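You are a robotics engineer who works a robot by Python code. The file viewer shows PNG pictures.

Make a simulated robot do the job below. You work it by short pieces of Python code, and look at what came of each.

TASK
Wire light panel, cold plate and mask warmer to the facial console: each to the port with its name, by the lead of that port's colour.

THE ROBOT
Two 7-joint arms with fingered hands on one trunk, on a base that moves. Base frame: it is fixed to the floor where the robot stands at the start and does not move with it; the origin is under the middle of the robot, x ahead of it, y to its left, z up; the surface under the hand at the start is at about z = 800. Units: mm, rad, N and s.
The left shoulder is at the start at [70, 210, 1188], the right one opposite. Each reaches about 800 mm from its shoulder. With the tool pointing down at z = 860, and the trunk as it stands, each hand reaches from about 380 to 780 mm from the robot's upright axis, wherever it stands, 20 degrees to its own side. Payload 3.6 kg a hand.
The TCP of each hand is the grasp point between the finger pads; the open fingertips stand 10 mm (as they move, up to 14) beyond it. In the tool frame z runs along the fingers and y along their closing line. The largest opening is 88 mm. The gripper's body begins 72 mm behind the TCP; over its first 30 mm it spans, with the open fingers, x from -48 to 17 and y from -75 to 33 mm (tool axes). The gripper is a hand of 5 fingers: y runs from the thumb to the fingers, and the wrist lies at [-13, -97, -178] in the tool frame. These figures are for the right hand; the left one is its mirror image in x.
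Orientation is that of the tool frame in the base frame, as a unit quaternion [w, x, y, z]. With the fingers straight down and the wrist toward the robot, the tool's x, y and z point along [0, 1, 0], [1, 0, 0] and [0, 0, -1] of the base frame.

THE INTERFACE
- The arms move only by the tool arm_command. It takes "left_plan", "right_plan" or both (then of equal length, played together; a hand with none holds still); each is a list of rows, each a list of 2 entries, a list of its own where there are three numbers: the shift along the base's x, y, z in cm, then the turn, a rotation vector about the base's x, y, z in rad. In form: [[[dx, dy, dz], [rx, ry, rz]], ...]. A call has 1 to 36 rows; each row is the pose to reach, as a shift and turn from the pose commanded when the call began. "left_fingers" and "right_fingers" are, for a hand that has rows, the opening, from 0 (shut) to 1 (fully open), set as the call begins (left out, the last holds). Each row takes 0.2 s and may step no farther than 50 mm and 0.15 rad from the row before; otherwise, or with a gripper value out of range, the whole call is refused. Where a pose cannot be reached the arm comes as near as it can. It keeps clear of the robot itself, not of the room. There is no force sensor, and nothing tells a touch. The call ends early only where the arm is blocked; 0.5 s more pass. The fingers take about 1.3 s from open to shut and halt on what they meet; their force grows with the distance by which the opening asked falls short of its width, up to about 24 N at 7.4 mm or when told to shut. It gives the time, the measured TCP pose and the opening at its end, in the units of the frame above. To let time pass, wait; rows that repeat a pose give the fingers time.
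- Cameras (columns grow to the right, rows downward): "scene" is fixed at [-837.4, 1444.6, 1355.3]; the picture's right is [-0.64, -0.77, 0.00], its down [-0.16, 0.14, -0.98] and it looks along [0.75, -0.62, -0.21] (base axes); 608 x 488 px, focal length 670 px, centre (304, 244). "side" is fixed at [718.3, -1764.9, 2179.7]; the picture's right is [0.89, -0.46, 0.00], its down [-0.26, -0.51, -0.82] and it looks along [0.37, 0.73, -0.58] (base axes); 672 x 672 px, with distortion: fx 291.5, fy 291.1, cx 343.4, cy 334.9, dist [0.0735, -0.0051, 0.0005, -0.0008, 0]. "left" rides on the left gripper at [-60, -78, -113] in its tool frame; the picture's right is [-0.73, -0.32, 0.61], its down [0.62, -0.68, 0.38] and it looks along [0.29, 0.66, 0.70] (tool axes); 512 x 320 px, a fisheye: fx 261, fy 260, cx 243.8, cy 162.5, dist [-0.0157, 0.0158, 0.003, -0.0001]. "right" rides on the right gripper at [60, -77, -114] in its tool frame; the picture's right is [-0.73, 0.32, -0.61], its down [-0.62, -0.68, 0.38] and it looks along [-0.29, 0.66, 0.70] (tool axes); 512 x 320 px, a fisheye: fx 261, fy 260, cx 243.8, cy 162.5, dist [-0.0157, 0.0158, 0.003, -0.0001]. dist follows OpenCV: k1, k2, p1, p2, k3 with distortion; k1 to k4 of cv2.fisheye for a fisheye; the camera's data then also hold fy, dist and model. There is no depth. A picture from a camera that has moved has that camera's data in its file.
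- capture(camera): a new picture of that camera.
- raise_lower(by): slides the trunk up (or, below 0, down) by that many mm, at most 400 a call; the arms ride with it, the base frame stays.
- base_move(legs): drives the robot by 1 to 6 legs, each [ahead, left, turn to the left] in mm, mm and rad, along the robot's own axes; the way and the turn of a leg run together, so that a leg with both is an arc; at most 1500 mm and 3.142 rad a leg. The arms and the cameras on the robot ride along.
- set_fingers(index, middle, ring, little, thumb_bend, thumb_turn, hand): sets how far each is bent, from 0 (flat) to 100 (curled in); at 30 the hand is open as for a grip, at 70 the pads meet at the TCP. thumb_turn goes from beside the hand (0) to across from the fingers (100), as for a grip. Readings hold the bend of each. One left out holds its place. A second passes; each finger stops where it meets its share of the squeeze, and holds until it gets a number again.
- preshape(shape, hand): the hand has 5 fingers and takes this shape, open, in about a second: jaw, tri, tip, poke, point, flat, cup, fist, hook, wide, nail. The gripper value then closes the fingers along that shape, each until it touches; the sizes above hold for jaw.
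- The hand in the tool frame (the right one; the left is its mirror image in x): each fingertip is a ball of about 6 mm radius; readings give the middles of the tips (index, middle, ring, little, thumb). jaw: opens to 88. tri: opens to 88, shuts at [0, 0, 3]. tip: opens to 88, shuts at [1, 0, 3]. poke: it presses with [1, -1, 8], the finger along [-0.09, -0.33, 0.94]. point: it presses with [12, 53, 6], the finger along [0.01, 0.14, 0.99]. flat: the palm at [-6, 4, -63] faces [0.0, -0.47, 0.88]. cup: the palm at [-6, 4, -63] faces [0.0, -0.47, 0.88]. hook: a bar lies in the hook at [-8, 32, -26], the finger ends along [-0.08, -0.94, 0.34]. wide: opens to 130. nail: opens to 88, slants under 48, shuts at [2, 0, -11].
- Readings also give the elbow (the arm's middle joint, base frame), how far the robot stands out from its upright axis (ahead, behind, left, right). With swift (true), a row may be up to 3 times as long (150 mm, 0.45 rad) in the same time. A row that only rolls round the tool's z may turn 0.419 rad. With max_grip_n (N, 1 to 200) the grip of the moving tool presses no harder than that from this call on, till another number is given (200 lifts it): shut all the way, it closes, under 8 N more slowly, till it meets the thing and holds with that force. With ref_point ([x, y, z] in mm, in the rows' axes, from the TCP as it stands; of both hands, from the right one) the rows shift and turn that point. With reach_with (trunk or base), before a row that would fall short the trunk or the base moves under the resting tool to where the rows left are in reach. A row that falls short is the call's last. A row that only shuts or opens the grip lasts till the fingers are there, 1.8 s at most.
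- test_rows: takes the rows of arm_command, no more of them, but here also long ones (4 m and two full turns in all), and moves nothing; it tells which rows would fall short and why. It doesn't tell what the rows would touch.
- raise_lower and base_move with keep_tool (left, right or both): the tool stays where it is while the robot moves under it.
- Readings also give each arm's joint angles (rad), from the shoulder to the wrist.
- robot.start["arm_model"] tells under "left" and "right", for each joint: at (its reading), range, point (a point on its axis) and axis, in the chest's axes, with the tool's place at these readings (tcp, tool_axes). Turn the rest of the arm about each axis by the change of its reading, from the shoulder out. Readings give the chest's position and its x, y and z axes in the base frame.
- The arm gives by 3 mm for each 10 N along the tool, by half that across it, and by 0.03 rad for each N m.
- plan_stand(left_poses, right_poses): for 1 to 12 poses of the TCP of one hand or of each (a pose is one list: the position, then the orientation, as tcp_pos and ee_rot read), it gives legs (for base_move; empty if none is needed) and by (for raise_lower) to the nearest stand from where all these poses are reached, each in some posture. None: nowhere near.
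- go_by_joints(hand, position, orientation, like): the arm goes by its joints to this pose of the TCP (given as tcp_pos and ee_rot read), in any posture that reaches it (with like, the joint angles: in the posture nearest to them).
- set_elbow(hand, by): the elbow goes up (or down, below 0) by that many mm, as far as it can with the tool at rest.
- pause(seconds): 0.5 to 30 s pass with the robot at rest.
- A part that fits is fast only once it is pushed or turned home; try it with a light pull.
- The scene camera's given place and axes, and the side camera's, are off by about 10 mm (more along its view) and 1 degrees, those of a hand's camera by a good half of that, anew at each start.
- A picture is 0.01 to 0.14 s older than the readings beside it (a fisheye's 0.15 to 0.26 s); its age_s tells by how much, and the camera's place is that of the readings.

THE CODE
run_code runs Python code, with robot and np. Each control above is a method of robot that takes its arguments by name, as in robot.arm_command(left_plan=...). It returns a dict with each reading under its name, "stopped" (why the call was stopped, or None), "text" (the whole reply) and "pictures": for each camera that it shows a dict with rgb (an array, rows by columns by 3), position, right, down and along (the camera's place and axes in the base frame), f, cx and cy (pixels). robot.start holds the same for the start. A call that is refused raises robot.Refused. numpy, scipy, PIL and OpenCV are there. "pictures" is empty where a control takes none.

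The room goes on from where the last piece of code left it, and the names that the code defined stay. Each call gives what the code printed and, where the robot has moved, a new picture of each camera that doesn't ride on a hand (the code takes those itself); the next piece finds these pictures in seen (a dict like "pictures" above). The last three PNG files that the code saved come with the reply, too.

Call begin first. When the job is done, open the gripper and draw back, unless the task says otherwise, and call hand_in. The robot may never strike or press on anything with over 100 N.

Request:
begin()

```text
The code runs in /workdir/runs/start0.
time_s: 0.0
left_tcp_pos: [414.1, 389.5, 1117.7]
left_ee_rot: [0.0, 0.707, 0.707, 0.0]
left_width: 87.6
left_shape: jaw
left_bend: [30.0, 30.0, 30.0, 30.0, 30.0, 97.0]
left_fingertips: [[-5.0, 48.7, 2.2], [8.7, 49.6, 2.9], [23.1, 50.3, 0.0], [36.6, 48.5, -15.8], [-0.2, -50.9, 1.3]]
left_joint angles: [-0.775, 1.471, 1.22, 2.176, 1.442, -1.414, 0.52]
left_elbow: [75.0, 517.9, 1178.0]
right_tcp_pos: [566.9, -9.8, 1095.9]
right_ee_rot: [0.0, 0.707, 0.707, 0.0]
right_width: 87.5
right_shape: jaw
right_bend: [30.0, 30.0, 30.0, 30.0, 30.0, 97.0]
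right_fingertips: [[5.2, 48.7, 1.7], [-9.5, 49.8, 3.4], [-23.1, 49.7, 0.3], [-35.9, 48.4, -16.2], [-0.1, -49.6, 0.7]]
right_joint angles: [1.833, 0.372, -1.627, 1.66, 1.192, -1.412, 1.328]
right_elbow: [356.9, -296.3, 1262.1]
trunk travel left (down, up): [-724.0, 216.0]
robot x, y, heading: [0.2, 0.4, 0.001]
stands out: [630.0, 267.0, 585.0, 353.0]
chest position: [2.4, 2.6, 1188.2]
chest axes: [[1.0, 0.0, -0.0024], [0.0, 1.0, -0.0014], [0.0024, 0.0014, 1.0]]
at 0 s; pictures: scene, side
```

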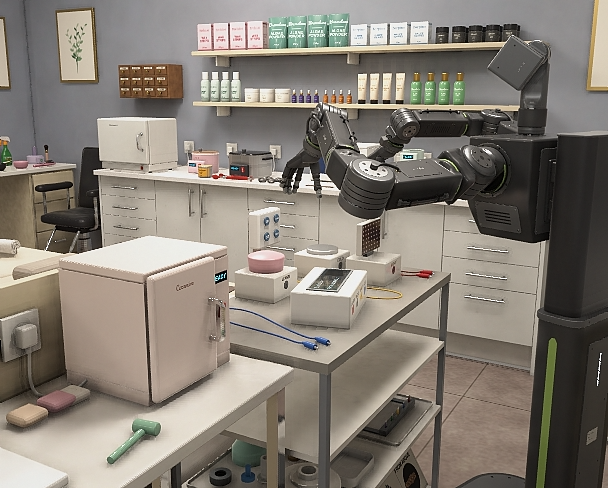

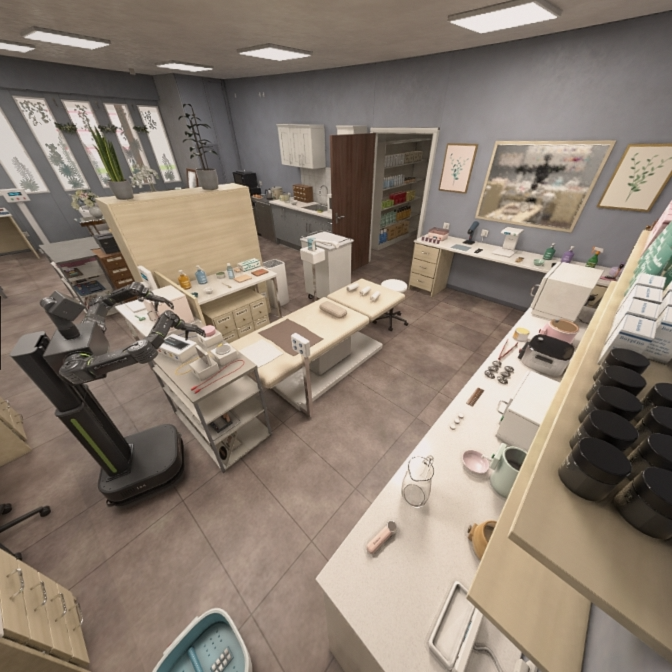

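```python
from PIL import Image
import cv2
def save(p,name,scale=2):
    im=Image.fromarray(p['rgb']); im=im.resize((int(im.width*scale),int(im.height*scale)),Image.LANCZOS); im.save(name)
print(robot.start.keys())
print(robot.start['arm_model'])
for c in ['left','right']:
    r=robot.capture(camera=c)
    p=r['pictures'][c]
    print({k:v for k,v in p.items() if k!='rgb'})
    save(p,c+'.png')
p=robot.start['pictures']['scene']
Image.fromarray(p['rgb'][180:380,200:470]).resize((1080,800),Image.LANCZOS).save('sc.png')
```

```text
dict_keys(['stopped', 'text', 'time_s', 'left_tcp_pos', 'left_ee_rot', 'left_width', 'left_shape', 'left_bend', 'left_fingertips', 'left_joint angles', 'left_elbow', 'right_tcp_pos', 'right_ee_rot', 'right_width', 'right_shape', 'right_bend', 'right_fingertips', 'right_joint angles', 'right_elbow', 'trunk travel left (down, up)', 'robot x, y, heading', 'stands out', 'chest position', 'chest axes', 'pictures', 'arm_model'])
{'left': {'at': [-0.77458, 1.47201, 1.22033, 2.17712, 1.44164, -1.41441, 0.52063], 'range': [[-1.15192, 2.96706], [-0.40143, 2.56563], [-2.56563, 2.56563], [0.03491, 2.51327], [-2.86234, 2.86234], [-1.41372, 1.41372], [-3.00197, 3.00197]], 'point': [[67.1, 140.7, 0.5], [67.1, 208.7, 0.6], [60.8, 300.3, -5.8], [72.2, 516.7, -8.1], [157.9, 496.2, 34.0], [311.7, 398.8, 111.8], [345.0, 399.0, 68.0]], 'axis': [[0.0, -1.0, -0.0014], [0.7165, 0.001, -0.6976], [0.0688, -0.9952, 0.0693], [0.4346, -0.0326, -0.9], [-0.7771, 0.4915, -0.3931], [-0.3955, -0.8672, -0.3026], [-0.6047, -0.0022, 0.7965]], 'slides': [False, False, False, False, False, False, False], 'tcp': [409.3, 386.7, -65.7], 'tool_axes': [[-0.0008, 1.0, 0.0021], [1.0, 0.0008, 0.0036], [0.0036, 0.0021, -1.0]]}, 'right': {'at': [1.8319, 0.37228, -1.62682, 1.65928, 1.19119, -1.41232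, 1.32837], 'range': [[-1.15192, 2.96706], [-0.40143, 2.56563], [-2.56563, 2.56563], [0.03491, 2.51327], [-2.86234, 2.86234], [-1.41372, 1.41372], [-3.00197, 3.00197]], 'point': [[67.1, -144.0, 0.1], [67.1, -211.9, 0.0], [149.9, -245.4, 22.3], [353.7, -296.5, 75.5], [407.2, -215.4, 84.6], [463.5, -25.6, 88.6], [496.7, -25.4, 44.8]], 'axis': [[0.0, -1.0, -0.0014], [0.2605, 0.0013, -0.9655], [0.8993, -0.3641, 0.2422], [-0.2405, 0.0509, 0.9693], [0.2843, 0.9585, 0.0202], [0.7729, -0.2416, 0.5867], [0.605, 0.002, -0.7962]], 'slides': [False, False, False, False, False, False, False], 'tcp': [561.1, -12.5, -88.8], 'tool_axes': [[0.0001, 1.0, 0.0025], [1.0, -0.0001, 0.004], [0.004, 0.0025, -1.0]]}}
{'position': array([ 335.8,  329.7, 1232.2]), 'right': array([-0.3252, -0.7261, -0.6059]), 'down': array([-0.6827,  0.6235, -0.3808]), 'along': array([ 0.6543,  0.2898, -0.6985]), 'f': 261.0, 'cx': 243.8, 'cy': 162.5, 'fy': 260.0, 'dist': array([-0.0157,  0.0158,  0.003 , -0.0001]), 'model': 'fisheye', 'age_s': 0.175}
{'position': array([ 489.8,   50.3, 1209.7]), 'right': array([ 0.3236, -0.7249,  0.6082]), 'down': array([-0.6802, -0.625 , -0.383 ]), 'along': array([ 0.6577, -0.2897, -0.6953]), 'f': 261.0, 'cx': 243.8, 'cy': 162.5, 'fy': 260.0, 'dist': array([-0.0157,  0.0158,  0.003 , -0.0001]), 'model': 'fisheye', 'age_s': 0.187}
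at 0 s; pictures: left.png, right.png, sc.png
```

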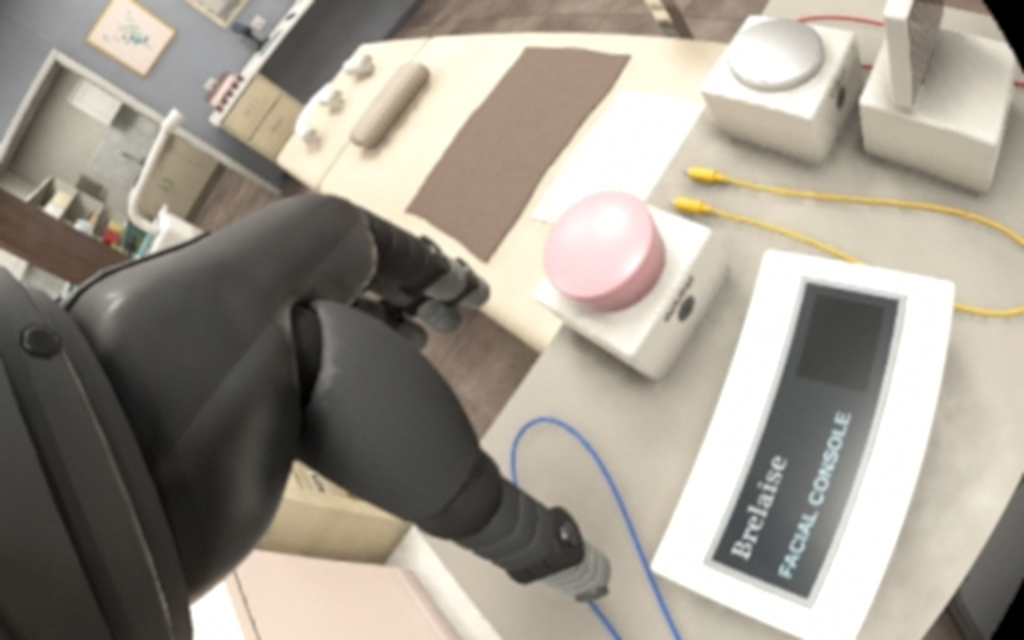

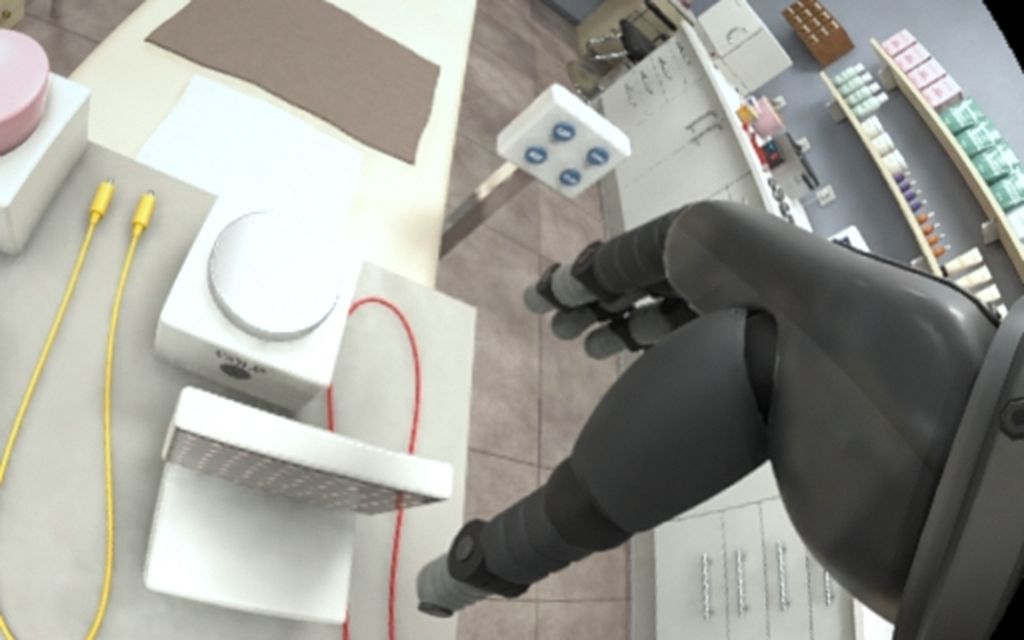

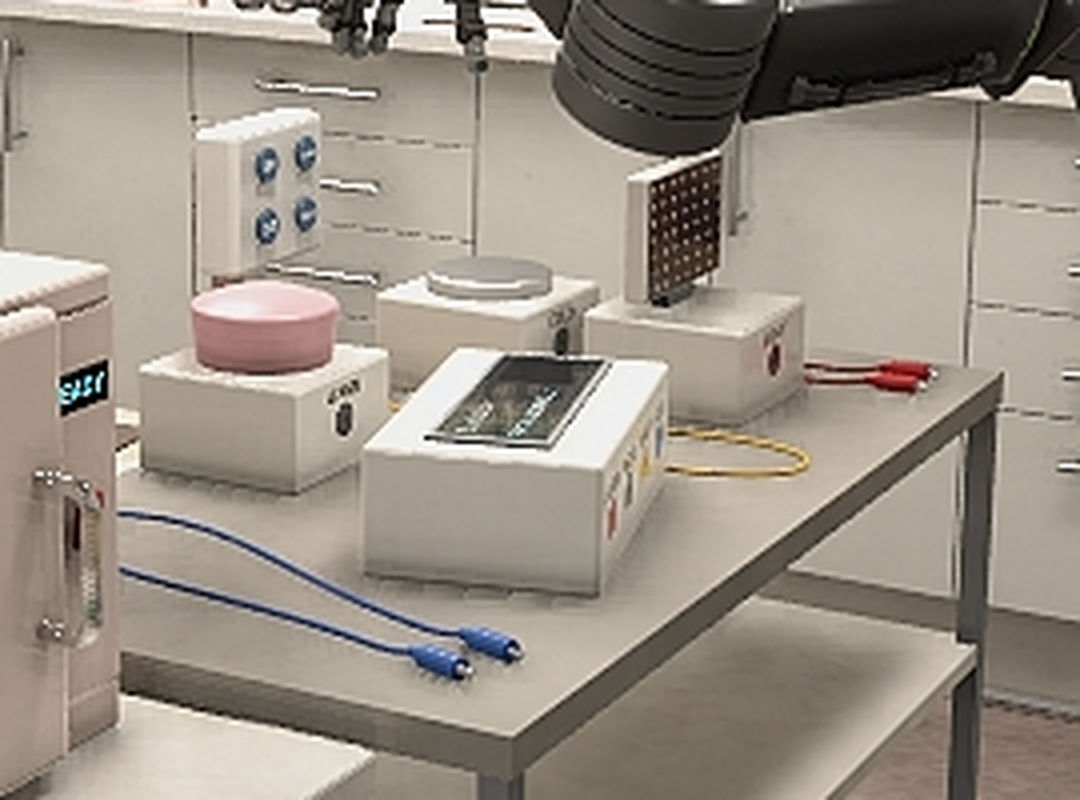

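```python
from scipy.spatial.transform import Rotation as Rot
np.set_printoptions(precision=1,suppress=True,linewidth=150)
def ray(p,u,v):
    fy=p.get('fy',p['f'])
    x=(u-p['cx'])/p['f']; y=(v-p['cy'])/fy
    if p.get('model')=='fisheye':
        k=p['dist']; td=np.hypot(x,y); t=td
        for _ in range(20):
            t=td/(1+k[0]*t**2+k[1]*t**4+k[2]*t**6+k[3]*t**8)
        s=np.sin(t)/max(td,1e-9)
        d=np.array([x*s,y*s,np.cos(t)])
    elif 'dist' in p:
        K=np.array([[p['f'],0,p['cx']],[0,fy,p['cy']],[0,0,1]])
        q=cv2.undistortPoints(np.array([[[u,v]]],float),K,np.array(p['dist']))[0,0]
        d=np.array([q[0],q[1],1])
    else: d=np.array([x,y,1])
    d=d[0]*np.array(p['right'])+d[1]*np.array(p['down'])+d[2]*np.array(p['along'])
    return np.array(p['position'],float),d/np.linalg.norm(d)
def proj(p,X):
    X=np.atleast_2d(np.array(X,float))-np.array(p['position'])
    x=X@np.array(p['right']);y=X@np.array(p['down']);z=X@np.array(p['along'])
    fy=p.get('fy',p['f'])
    if p.get('model')=='fisheye':
        k=p['dist']; r=np.hypot(x,y); t=np.arctan2(r,z)
        td=t*(1+k[0]*t**2+k[1]*t**4+k[2]*t**6+k[3]*t**8)
        a=x/np.maximum(r,1e-9)*td;b=y/np.maximum(r,1e-9)*td
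    elif 'dist' in p:
        a=x/z;b=y/z;k=p['dist'];r2=a*a+b*b;s=1+k[0]*r2+k[1]*r2*r2+k[4]*r2**3
        a,b=a*s+2*k[2]*a*b+k[3]*(r2+2*a*a),b*s+k[2]*(r2+2*b*b)+2*k[3]*a*b
    else: a=x/z;b=y/z
    return np.squeeze(np.stack([p['cx']+p['f']*a,p['cy']+fy*b],-1))
def onz(p,u,v,z):
    o,d=ray(p,u,v); return o+d*(z-o[2])/d[2]
def tri(obs):
    A=np.zeros((3,3));b=np.zeros(3);rs=[]
    for p,u,v in obs:
        o,d=ray(p,u,v);M=np.eye(3)-np.outer(d,d);A+=M;b+=M@o;rs.append((o,M))
    X=np.linalg.solve(A,b)
    return X,np.array([np.linalg.norm(M@(X-o)) for o,M in rs])
L0=robot.capture(camera='left')['pictures']['left'];R0=robot.capture(camera='right')['pictures']['right'];S0=robot.start['pictures']['scene']
print('yellow tips',tri([(L0,688/2,172/2),(R0,151/2,193/2)]),tri([(L0,674/2,203/2),(R0,110/2,181/2)]))
for n,(u,v) in dict(cartFL=(515,738),cartFR=(1003,372),blue1=(470,672),blue2=(520,655),red1=(935,373),red2=(925,386),consFL=(600,592),consBL=(364,575),warmFL=(296,492),warmBL=(142,470),lightFL=(738,425),yloop=(808,460)).items():
    print(n,onz(S0,200+u/4,180+v/4,800))
for n,(u,v) in dict(consFL=(860,640),consBL=(652,570),consBR=(767,251),consFR=(954,281)).items():
    print(n,onz(L0,u/2,v/2,870))
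for n,(u,v) in dict(blueloop=(545,420),warmFL=(657,380),coldFL=(820,165),lightFL=(988,192),lightBL=(864,150)).items():
    print(n,onz(L0,u/2,v/2,800))
for n,(u,v) in dict(cartBR=(476,308),cartB=(90,141),redloop=(375,299),warmFR=(15,254),coldFR=(295,412)).items():
    print(n,onz(R0,u/2,v/2,800))
```

```text
yellow tips (array([715.9, 222.5, 812.4]), array([5.7, 5.7])) (array([697. , 258.6, 811.3]), array([5.9, 5.9]))
cartFL [166.1 548.7 800. ]
cartFR [ 488.1 -267.2  800. ]
blue1 [254.9 504.1 800. ]
blue2 [257.  464.2 800. ]
red1 [ 521.2 -222.   800. ]
red2 [ 499.8 -184.1  800. ]
consFL [306.9 353.5 800. ]
consBL [424.9 446.3 800. ]
warmFL [592.4 373.7 800. ]
warmBL [704.3 426.7 800. ]
lightFL [515.5  13.5 800. ]
yloop [419.   41.6 800. ]
consFL [274.4 348.6 870. ]
consBL [393.  447.6 870. ]
consBR [541.3 240.9 870. ]
consFR [420.2 152.1 870. ]
blueloop [589.5 497.2 800. ]
warmFL [550.2 381.3 800. ]
coldFL [613.3 116.8 800. ]
lightFL [469.   22.7 800. ]
lightBL [591.3  71.3 800. ]
cartBR [885.6 -98.6 800. ]
cartB [725.  318.5 800. ]
redloop [804.3   0.3 800. ]
warmFR [598.7 273.5 800. ]
coldFR [657.6   2.5 800. ]
at 0 s; pictures: none, as the robot has not moved
```

```python
D0=robot.start['pictures']['side']
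def ortho(p,z,x0,x1,y0,y1,res,grid=None):
    xs=np.arange(x1,x0,-res);ys=np.arange(y1,y0,-res)
    X,Y=np.meshgrid(xs,ys,indexing='ij')
    P=np.stack([X,Y,np.full_like(X,z,dtype=float)],-1).reshape(-1,3)
    uv=proj(p,P).reshape(X.shape+(2,)).astype(np.float32)
    im=cv2.remap(np.ascontiguousarray(p['rgb']),uv[...,0],uv[...,1],cv2.INTER_CUBIC)
    if grid:
        for x in np.arange(np.ceil(x0/grid)*grid,x1,grid):
            r=int(round((x1-x)/res));cv2.line(im,(0,r),(im.shape[1],r),(0,200,0),1);cv2.putText(im,'%d'%x,(2,r-2),0,0.4,(255,0,0),1)
        for y in np.arange(np.ceil(y0/grid)*grid,y1,grid):
            c=int(round((y1-y)/res));cv2.line(im,(c,0),(c,im.shape[0]),(0,200,0),1);cv2.putText(im,'%d'%y,(c+2,12),0,0.4,(255,0,0),1)
    return im
Image.fromarray(ortho(D0,0,-1200,1400,-1400,1200,3.,250)).save('a.png')
Image.fromarray(ortho(D0,800,0,1000,-400,800,1.25,100)).save('b.png')
Image.fromarray(D0['rgb'][260:540,0:300]).resize((1050,980),Image.LANCZOS).save('c.png')
```

```text
at 0 s; pictures: a.png, b.png, c.png
```

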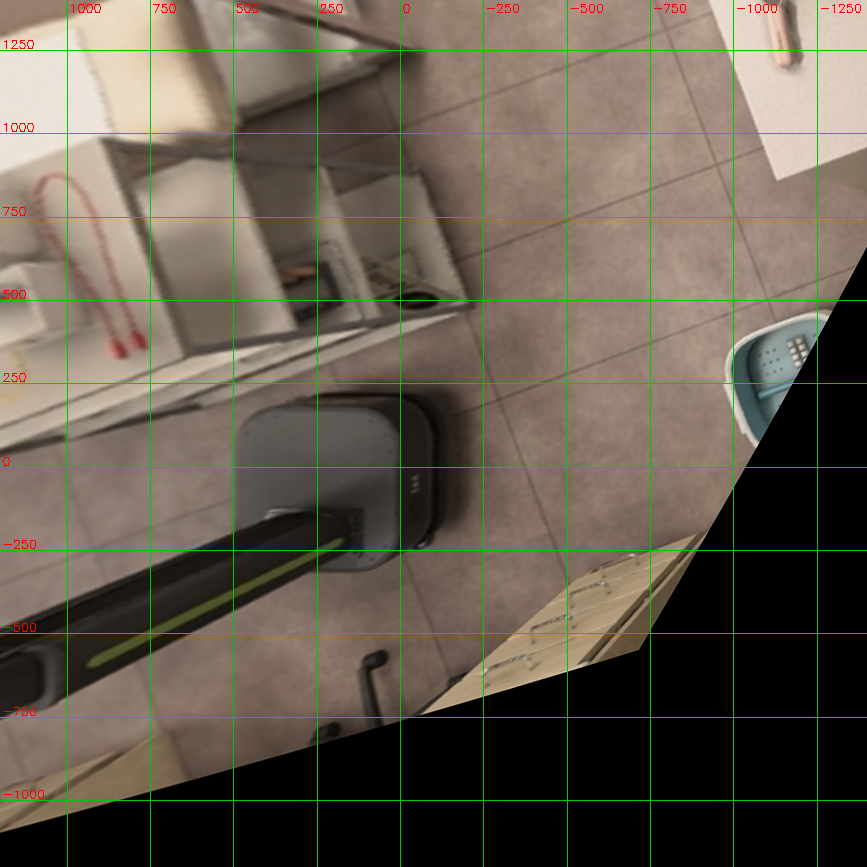

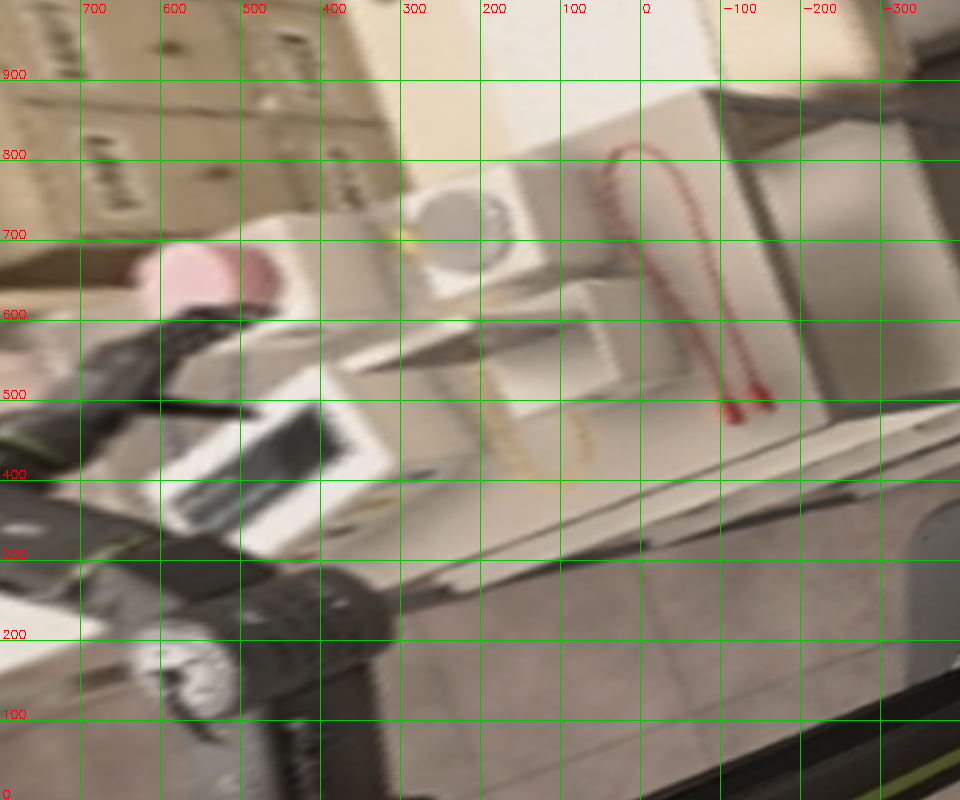

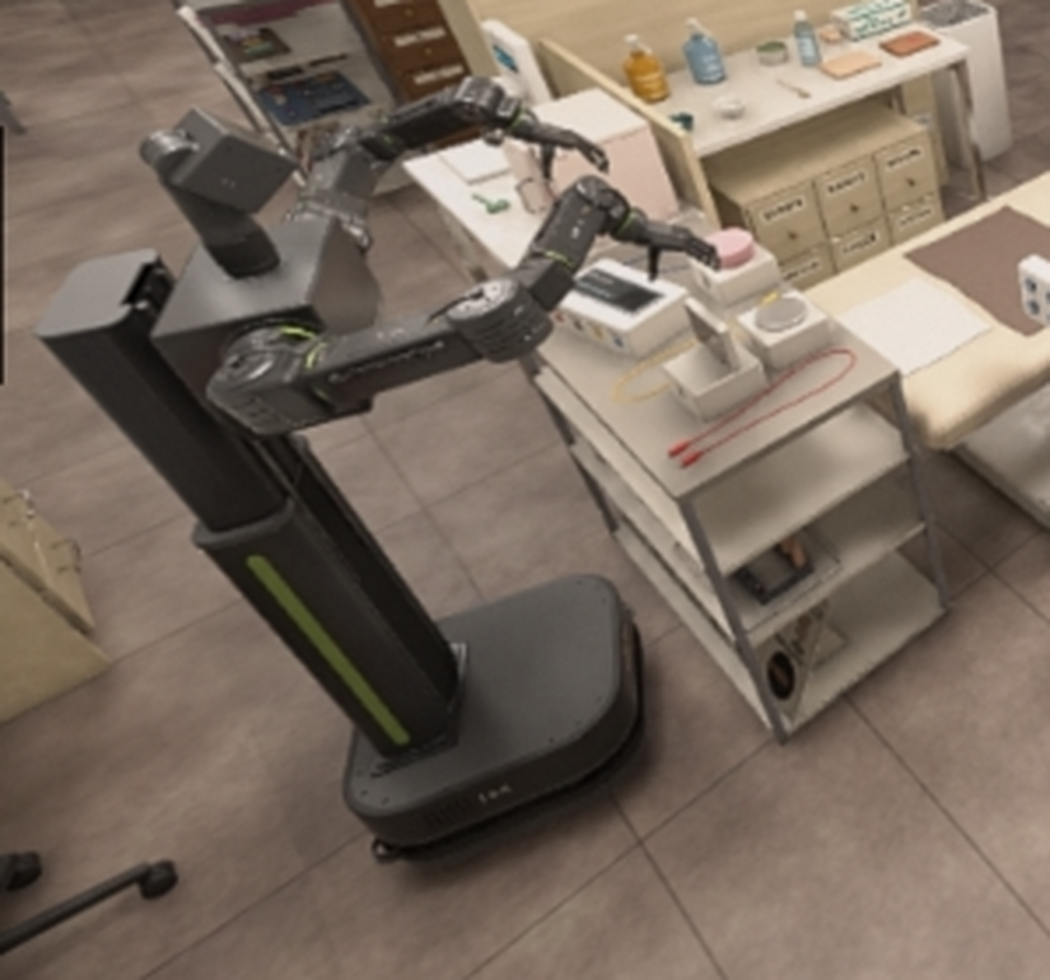

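```python
import time,pickle
ST={k:v for k,v in robot.start.items() if k not in('pictures','arm_model','text')}
def upd(r):
    for k,v in r.items():
        if k not in('pictures','text'): ST[k]=v
    return r
def q2R(q): return Rot.from_quat([q[1],q[2],q[3],q[0]]).as_matrix()
def R2q(R):
    q=Rot.from_matrix(R).as_quat(); return [float(q[3]),float(q[0]),float(q[1]),float(q[2])]
def pose(h): return np.array(ST[h+'_tcp_pos'],float),q2R(ST[h+'_ee_rot'])
def Rz(a): return Rot.from_euler('z',a,degrees=True).as_matrix()
def Rx(a): return Rot.from_euler('x',a,degrees=True).as_matrix()
def Ry(a): return Rot.from_euler('y',a,degrees=True).as_matrix()
RD=np.array([[0,1,0],[1,0,0],[0,0,-1.]])
AM=robot.start['arm_model']
def fk_chest(h,q):
    m=AM[h];R=np.eye(3);t=np.zeros(3);pts=[];axs=[]
    for i in range(7):
        a=np.array(m['axis'][i]);a=a/np.linalg.norm(a);p=np.array(m['point'][i])
        pts.append(R@p+t);axs.append(R@a)
        Ri=Rot.from_rotvec(a*(q[i]-m['at'][i])).as_matrix()
        t=R@(p-Ri@p)+t;R=R@Ri
    return R@np.array(m['tcp'])+t,R@np.array(m['tool_axes']).T,np.array(pts),np.array(axs)
def chest(): return np.array(ST['chest position'],float),np.array(ST['chest axes'],float).T
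def fk(h,q,ch=None):
    c,C=ch if ch is not None else chest()
    p,R,pts,axs=fk_chest(h,q);return c+C@p,C@R,c+pts@C.T,axs@C.T
for h in['left','right']:
    p,R,pts,_=fk(h,ST[h+'_joint angles']);print(p,pose(h)[0]);print(pts)
r=robot.capture(camera='left');print(r['left_tcp_pos'],r['left_ee_rot'],r['left_fingertips']);print(r['text'])
help(robot.test_rows);help(robot.arm_command)
print([a for a in dir(robot) if not a.startswith('_')])
```

```text
[ 411.5  389.6 1120.7] [ 414.1  389.5 1117.7]
[[  69.5  143.3 1188.3]
 [  69.5  211.3 1188.3]
 [  63.1  302.9 1181.8]
 [  74.4  519.3 1179. ]
 [ 160.2  499.  1220.9]
 [ 314.4  402.1 1298.4]
 [ 347.6  402.2 1254.5]]
[ 563.    -9.7 1098.4] [ 566.9   -9.8 1095.9]
[[  69.5 -141.4 1188.3]
 [  69.5 -209.3 1188.3]
 [ 152.3 -242.7 1210.6]
 [ 356.2 -293.7 1263.6]
 [ 409.7 -212.5 1272.5]
 [ 465.8  -22.7 1276. ]
 [ 498.9  -22.5 1232.2]]
Traceback (most recent call last):
  File "code4", line 31, in <module>
    r=robot.capture(camera='left');print(r['left_tcp_pos'],r['left_ee_rot'],r['left_fingertips']);print(r['text'])
                                         ~^^^^^^^^^^^^^^^^
KeyError: 'left_tcp_pos'
at 0 s; pictures: none, as the robot has not moved
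```

```python
print(r.keys(),r['text'])
print([a for a in dir(robot) if not a.startswith('_')])
t=robot.test_rows(right_plan=[[[0,0,-10],[0,0,0.5]]]);print(t)
```

```text
dict_keys(['stopped', 'text', 'taken', 'pictures']) taken
['Refused', 'start']
{'stopped': None, 'text': 'every row is in reach\nright fingertips at the last pose, as now bent (base frame): [[606.0, 17.0, 995.0], [613.0, 5.0, 994.0], [620.0, -7.0, 997.0], [625.0, -19.0, 1013.0], [521.0, -35.0, 996.0]]', 'every row is in reach': '', 'right fingertips at the last pose, as now bent (base frame)': [[606.0, 17.0, 995.0], [613.0, 5.0, 994.0], [620.0, -7.0, 997.0], [625.0, -19.0, 1013.0], [521.0, -35.0, 996.0]], 'pictures': {}}
at 0 s; pictures: scene, side
```

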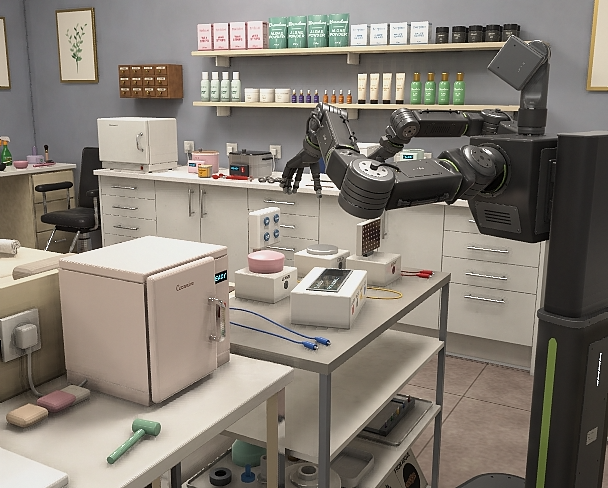

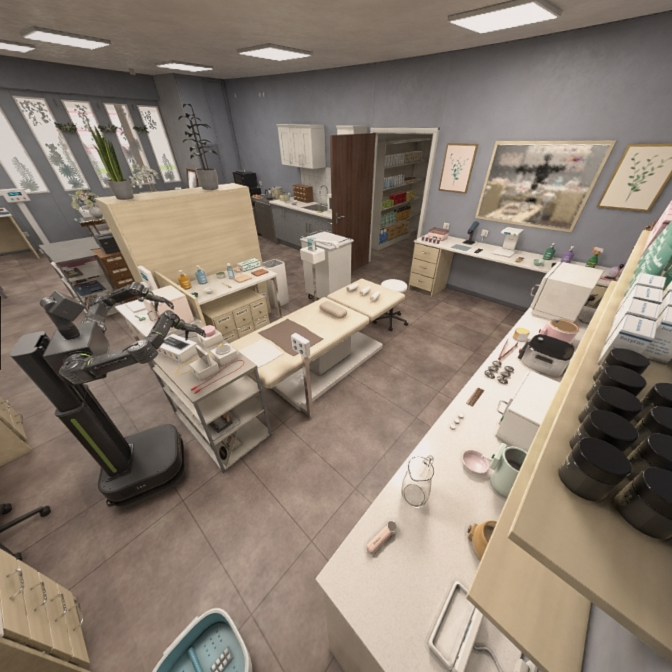

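```python
for n,(u,v) in dict(a=(229,362),b=(150,406),c=(67,383),tabcorner=(293,368)).items(): print(n,onz(S0,u,v,800),onz(S0,u,v,760))
P=onz(S0,229,362,800)
for z in(950,1000,1050):print(z,proj(S0,[P[0],P[1],z]))
CMD={}
def rows_to(h,p,R,step=25,rstep=0.1,start=None,minrows=1):
    p0,R0_=start if start is not None else CMD.get(h,pose(h))
    dp=np.array(p,float)-p0; rv=Rot.from_matrix(R@R0_.T).as_rotvec()
    n=max(minrows,int(np.ceil(np.linalg.norm(dp)/step)),int(np.ceil(np.linalg.norm(rv)/rstep)))
    return [[list(map(float,dp*(i/n)/10)),list(map(float,rv*i/n))] for i in range(1,n+1)]
def show(h):
    p,R=pose(h)
    print(h,p,'x',np.round(R[:,0],3).tolist(),'z',np.round(R[:,2],3).tolist(),'w',ST[h+'_width'],'q',np.round(ST[h+'_joint angles'],2).tolist(),'elb',ST[h+'_elbow'])
def mv(h,p=None,R=None,step=25,rstep=0.1,fingers=None,minrows=1,quiet=False,**kw):
    p0,R0_=CMD.get(h,pose(h))
    p=p0 if p is None else np.array(p,float); R=R0_ if R is None else R
    while True:
        rows=rows_to(h,p,R,step,rstep,minrows=minrows)
        last=len(rows)<=36; rows=rows[:36]
        a={h+'_plan':rows}
        if fingers is not None:a[h+'_fingers']=float(fingers)
        p0,R0_=CMD.get(h,pose(h))
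        r=upd(robot.arm_command(**a,**kw))
        CMD[h]=(p0+np.array(rows[-1][0])*10,Rot.from_rotvec(rows[-1][1]).as_matrix()@R0_)
        e=np.linalg.norm(pose(h)[0]-CMD[h][0])
        if r['stopped'] or e>6:
            print('!!',r['stopped'],'err',e,r['text'][:400]);CMD.pop(h);break
        if last:break
    if not quiet:show(h)
    return r
def test(h,p,R):
    rows=rows_to(h,p,R,50,0.15)
    return robot.test_rows(**{h+'_plan':rows})['text']
def base(legs,**kw):
    r=upd(robot.base_move(legs=legs,**kw));CMD.clear();print('base',r['stopped'],ST['robot x, y, heading']);return r
def trunk(by,**kw):
    r=upd(robot.raise_lower(by=by,**kw));CMD.clear();print('trunk',r['stopped'],ST['chest position']);return r
PICS=[]
def cap(h,name=None,scale=2):
    p=robot.capture(camera=h)['pictures'][h]
    if h in('left','right'):
        p['tool']=pose(h);p['hand']=h
    p['base']=list(ST['robot x, y, heading'])
    p['id']=len(PICS);PICS.append(p)
    if name:save(p,name,scale)
    print('pic',p['id'],h,p['position'])
    return p
CAMT={}
for h,p in(('left',L0),('right',R0)):
    t,R=pose(h)
    CAMT[h]=(R.T@(p['position']-t),R.T@np.stack([p['right'],p['down'],p['along']],1))
    p['tool']=(t,R);p['hand']=h;p['base']=list(ST['robot x, y, heading']);p['id']=len(PICS);PICS.append(p)
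    print(CAMT[h][0],np.round(CAMT[h][1],3).tolist())
```

```text
a [313.3 705.3 800. ] [396.2 652.1 760. ]
b [228.2 934.6 800. ] [305.  897.9 760. ]
c [ 427.3 1015.1  800. ] [518.4 984.1 760. ]
tabcorner [199.8 619.4 800. ] [274.5 560.  760. ]
950 [227.3 295.1]
1000 [226.7 272.2]
1050 [226.2 248.8]
[ -59.8  -78.3 -114.5] [[-0.726, 0.624, 0.29], [-0.325, -0.683, 0.654], [0.606, 0.381, 0.699]]
[  60.1  -77.1 -113.8] [[-0.725, -0.625, -0.29], [0.324, -0.68, 0.658], [-0.608, 0.383, 0.695]]
at 0 s; pictures: none, as the robot has not moved
```

```python
r=base([[-130,0,0],[0,0,0.38]])
show('left');show('right');print(ST['stands out'])
cap('left','left.png');cap('right','right.png')
```

```text
base None [-130.4, 1.5, 0.385]
left [ 107.8  516.4 1119.3] x [-0.368, 0.93, -0.003] z [0.001, -0.003, -1.0] w 87.6 q [-0.77, 1.47, 1.22, 2.18, 1.44, -1.42, 0.52] elb [-252.8, 508.8, 1180.4]
right [ 397.6  200.7 1095.7] x [-0.371, 0.929, -0.002] z [0.002, -0.001, -1.0] w 87.5 q [1.83, 0.37, -1.63, 1.66, 1.19, -1.41, 1.33] elb [310.6, -141.4, 1261.0]
[629.0, 267.0, 586.0, 352.0]
pic 2 left [  59.   431.6 1231.6]
pic 3 right [ 303.6  227.6 1210.7]
at 2 s; pictures: scene, side, left.png, right.png
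```

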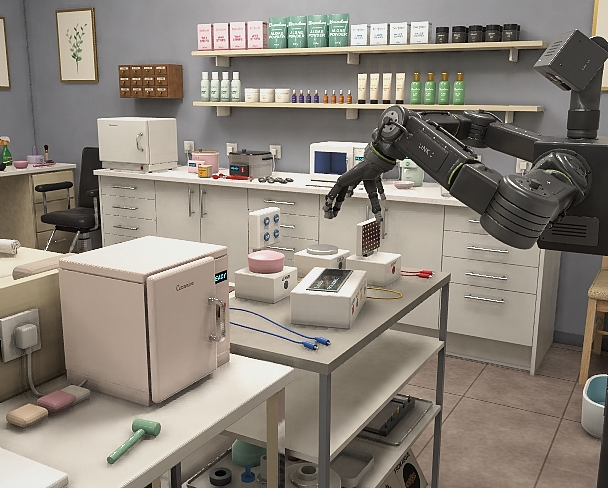

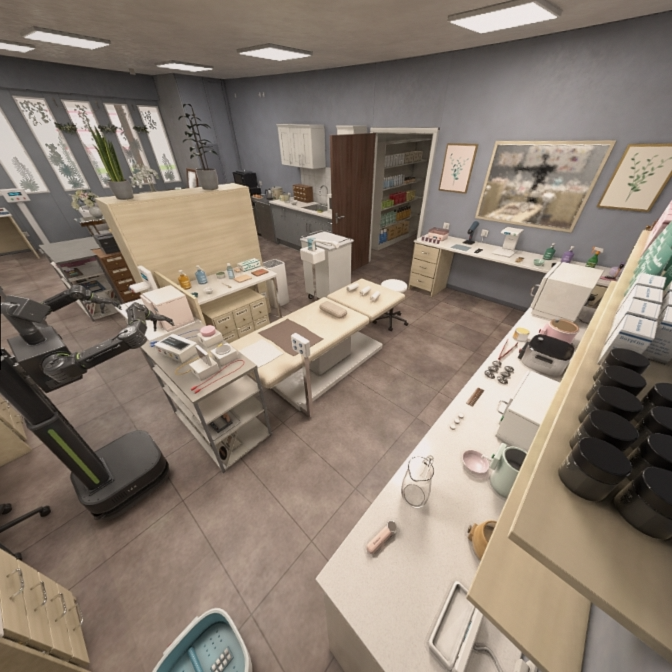

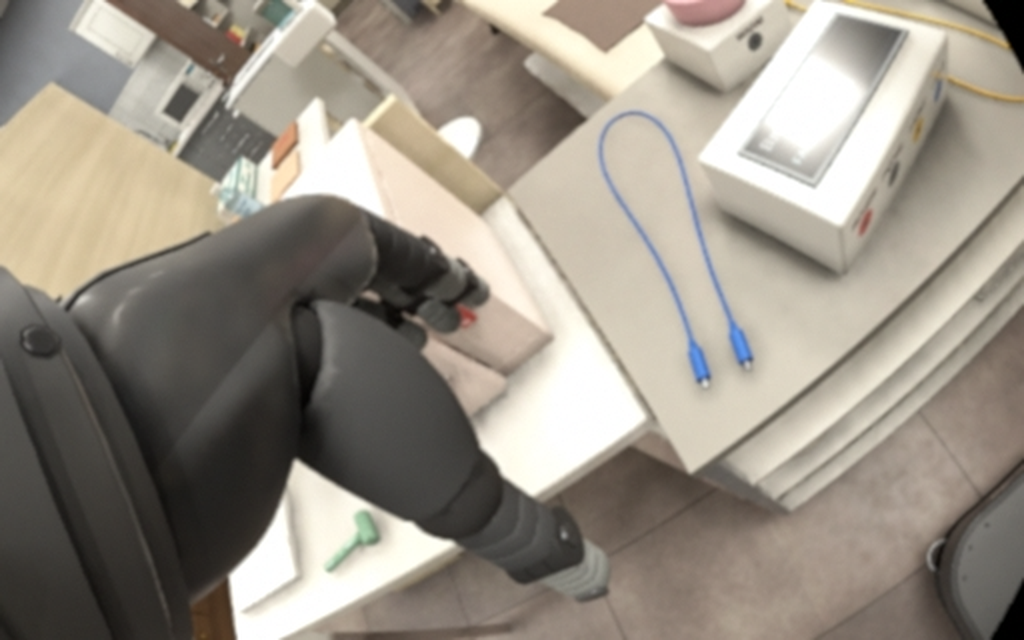

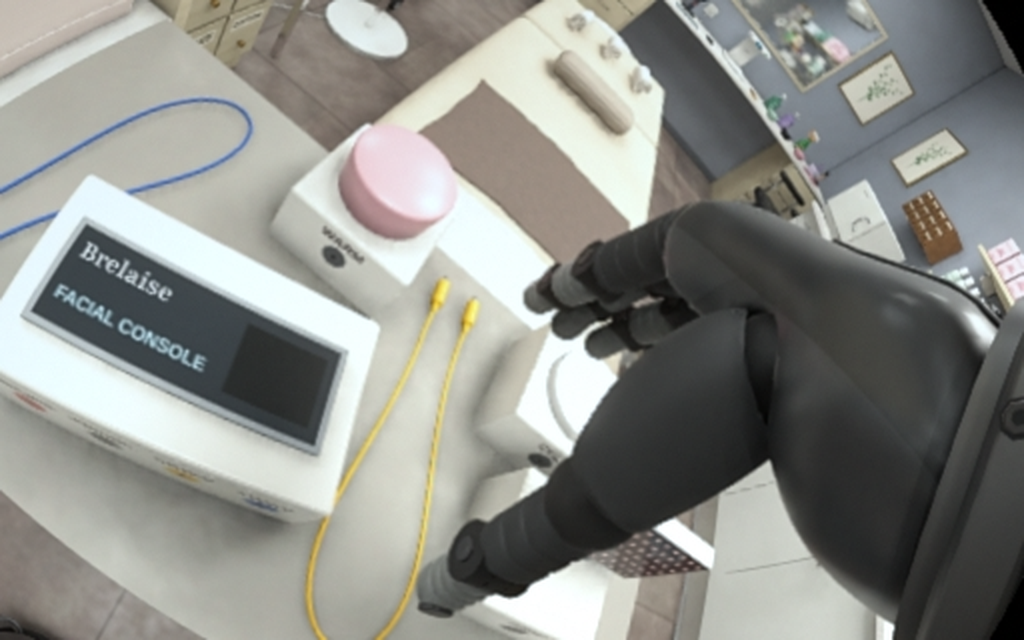

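```python
R=Rz(40)@RD
print(test('right',[290,110,930],R))
mv('right',[290,110,1050],R)
mv('right',[290,110,930],R)
cap('right','right.png',2.5)
```

```text
every row is in reach
right fingertips at the last pose, as now bent (base frame): [[325.0, 143.0, 929.0], [334.0, 133.0, 928.0], [343.0, 123.0, 931.0], [350.0, 111.0, 947.0], [252.0, 76.0, 930.0]]
right [ 290.9  108.3 1050. ] x [-0.641, 0.768, -0.002] z [0.002, -0.001, -1.0] w 87.4 q [2.04, 0.67, -1.91, 2.31, 1.16, -1.15, 1.45] elb [290.2, -242.4, 1296.9]
right [291.1 106.9 929. ] x [-0.641, 0.768, -0.002] z [-0.002, -0.004, -1.0] w 87.4 q [1.77, 0.61, -2.08, 2.28, 0.73, -1.11, 1.64] elb [316.2, -217.2, 1225.7]
pic 4 right [ 193.   104.8 1042.5]
at 6 s; pictures: scene, side, right.png
```

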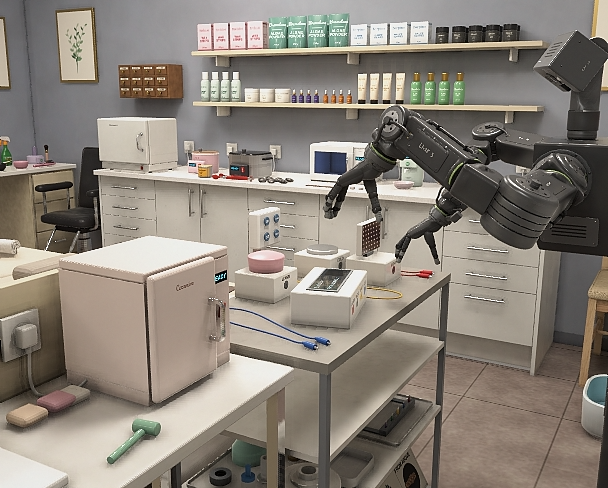

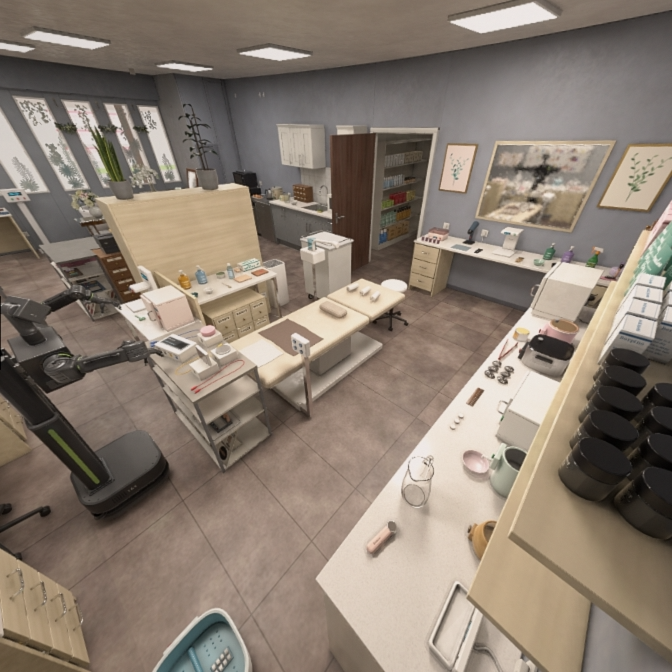

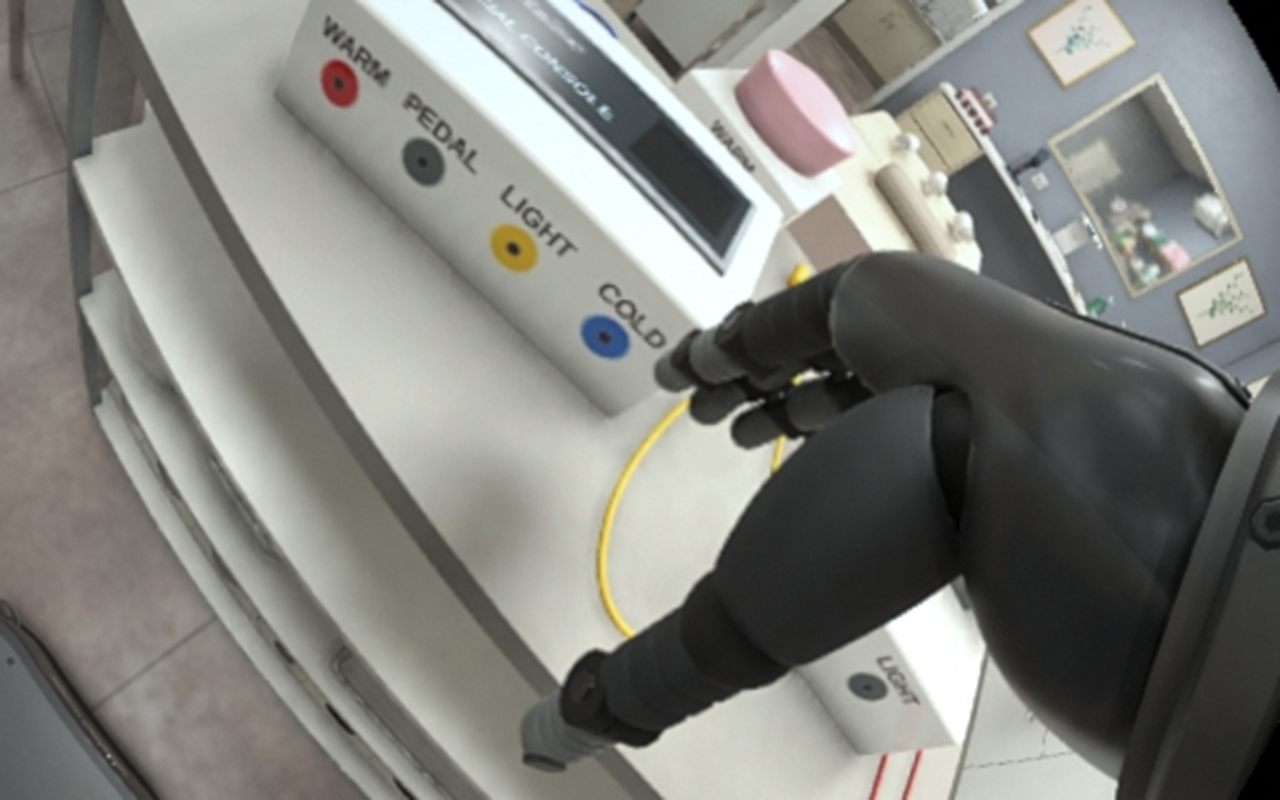

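```python
R=Rz(10)@RD
print(test('left',[210,390,950],R))
mv('left',[210,400,1080],R)
mv('left',[210,390,950],R)
cap('left','left.png',2.5)
mv('right',[300,20,1080],Rz(0)@RD)
mv('right',[450,-100,1090],Rz(0)@RD)
cap('right','right.png',2.5)
```

```text
every row is in reach
left fingertips at the last pose, as now bent (base frame): [[259.0, 392.0, 949.0], [257.0, 406.0, 948.0], [255.0, 420.0, 951.0], [251.0, 432.0, 967.0], [161.0, 379.0, 950.0]]
left [ 210.4  397.5 1080.6] x [-0.178, 0.984, -0.004] z [-0.001, -0.004, -1.0] w 87.6 q [-0.83, 1.91, 1.0, 2.23, 1.36, -1.08, 0.86] elb [-150.1, 519.4, 1259.9]
left [206.  388.4 949. ] x [-0.178, 0.984, -0.004] z [-0.001, -0.004, -1.0] w 87.6 q [-0.92, 2.05, 0.58, 2.28, 0.83, -0.76, 1.3] elb [-112.8, 517.4, 1264.1]
pic 5 left [ 140.2  313.3 1062.4]
right [ 300.3   16.8 1079. ] x [-0.0, 1.0, -0.001] z [-0.007, -0.001, -1.0] w 87.4 q [2.49, 0.64, -2.22, 2.42, 1.43, -1.3, 2.04] elb [231.9, -260.2, 1385.2]
right [ 450.2 -101.2 1089.8] x [0.003, 1.0, -0.001] z [-0.007, -0.001, -1.0] w 87.4 q [2.45, 1.1, -2.34, 2.08, 1.28, -1.24, 1.33] elb [217.0, -373.8, 1295.1]
pic 6 right [ 373.8  -42.2 1204.5]
at 16 s; pictures: scene, side, left.png, right.png
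```

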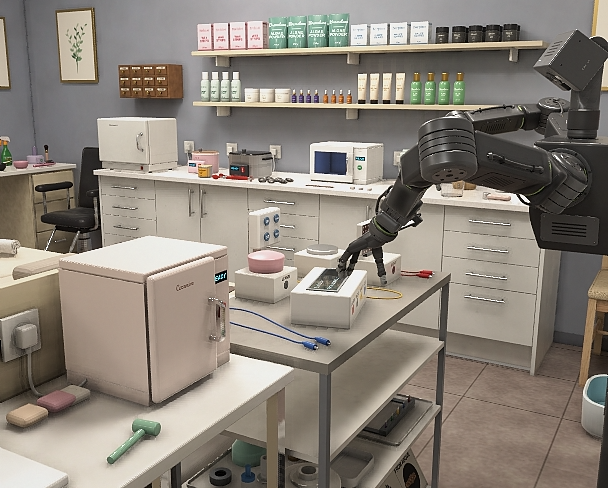

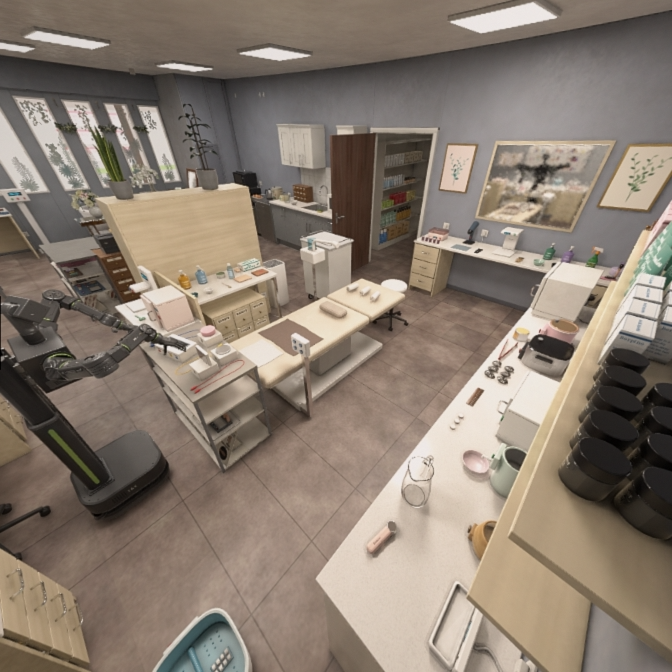

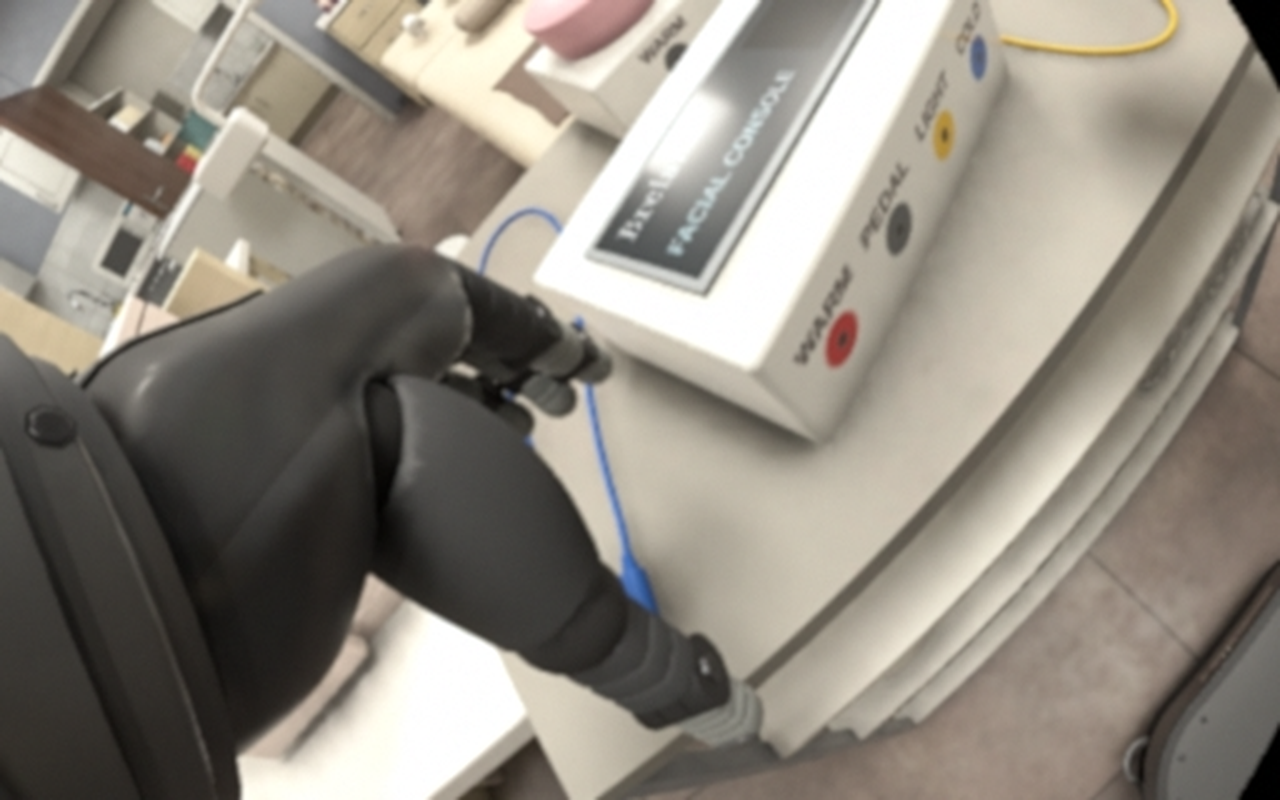

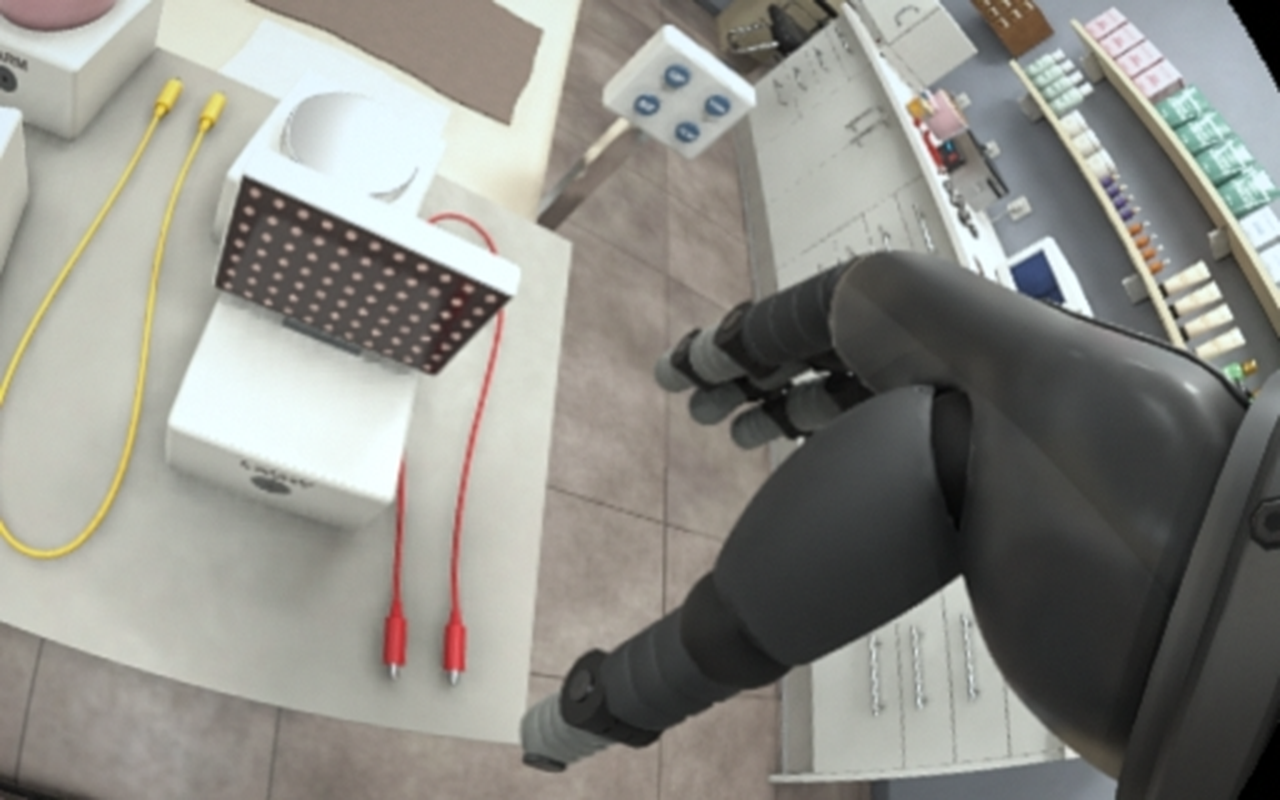

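```python
mv('right',[620,-150,1060],Rz(50)@RD)
cap('right')
mv('right',[620,-170,960],Rz(60)@RD)
cap('right','right.png',2.5)
mv('left',[300,390,1030],Rz(0)@RD)
cap('left')
mv('left',[500,330,1000],Rz(-10)@RD)
cap('left','left.png',2.5)
save(PICS[-2],'a.png',2.5)
```

```text
right [ 619.3 -151.4 1062.1] x [-0.765, 0.645, 0.002] z [-0.005, -0.002, -1.0] w 87.4 q [1.84, 0.94, -1.89, 0.94, 2.11, -1.03, -0.61] elb [279.9, -309.5, 1233.3]
pic 7 right [ 524.4 -173.5 1175.3]
right [ 620.2 -171.4  960.1] x [-0.864, 0.504, 0.004] z [-0.004, 0.001, -1.0] w 87.4 q [1.55, 0.9, -1.77, 0.75, 2.27, -1.01, -1.02] elb [292.9, -298.9, 1182.7]
pic 8 right [ 529.4 -209.  1073.3]
left [ 298.6  388.5 1028.3] x [0.001, 1.0, -0.0] z [-0.003, 0.0, -1.0] w 87.6 q [-0.82, 2.33, 0.64, 1.94, 1.48, -0.56, 0.75] elb [-55.4, 481.3, 1326.0]
pic 9 left [ 221.7  327.  1142.1]
!! None err 101.24850616181952 time_s: 23.6
left_tcp_pos: [403.4, 356.3, 1015.1]
left_ee_rot: [0.001, 0.739, 0.674, -0.002]
left_width: 87.6
left_shape: jaw
left_bend: [30.0, 30.0, 30.0, 30.0, 30.0, 97.0]
left_fingertips: [[-5.0, 48.7, 2.2], [8.7, 49.6, 2.9], [23.1, 50.3, 0.0], [36.6, 48.5, -15.8], [-0.2, -50.9, 1.3]]
left_joint angles: [-1.147, 2.557, 0.942, 1.515, 1.679, -0.623, 0.461]
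left_elbow: [32.2, 455.5, 1282.6]
left h
left [ 403.4  356.3 1015.1] x [0.092, 0.996, -0.004] z [-0.002, -0.004, -1.0] w 87.6 q [-1.15, 2.56, 0.94, 1.52, 1.68, -0.62, 0.46] elb [32.2, 455.5, 1282.6]
pic 10 left [ 320.3  304.2 1129. ]
at 24 s; pictures: scene, side, right.png, left.png, a.png
```

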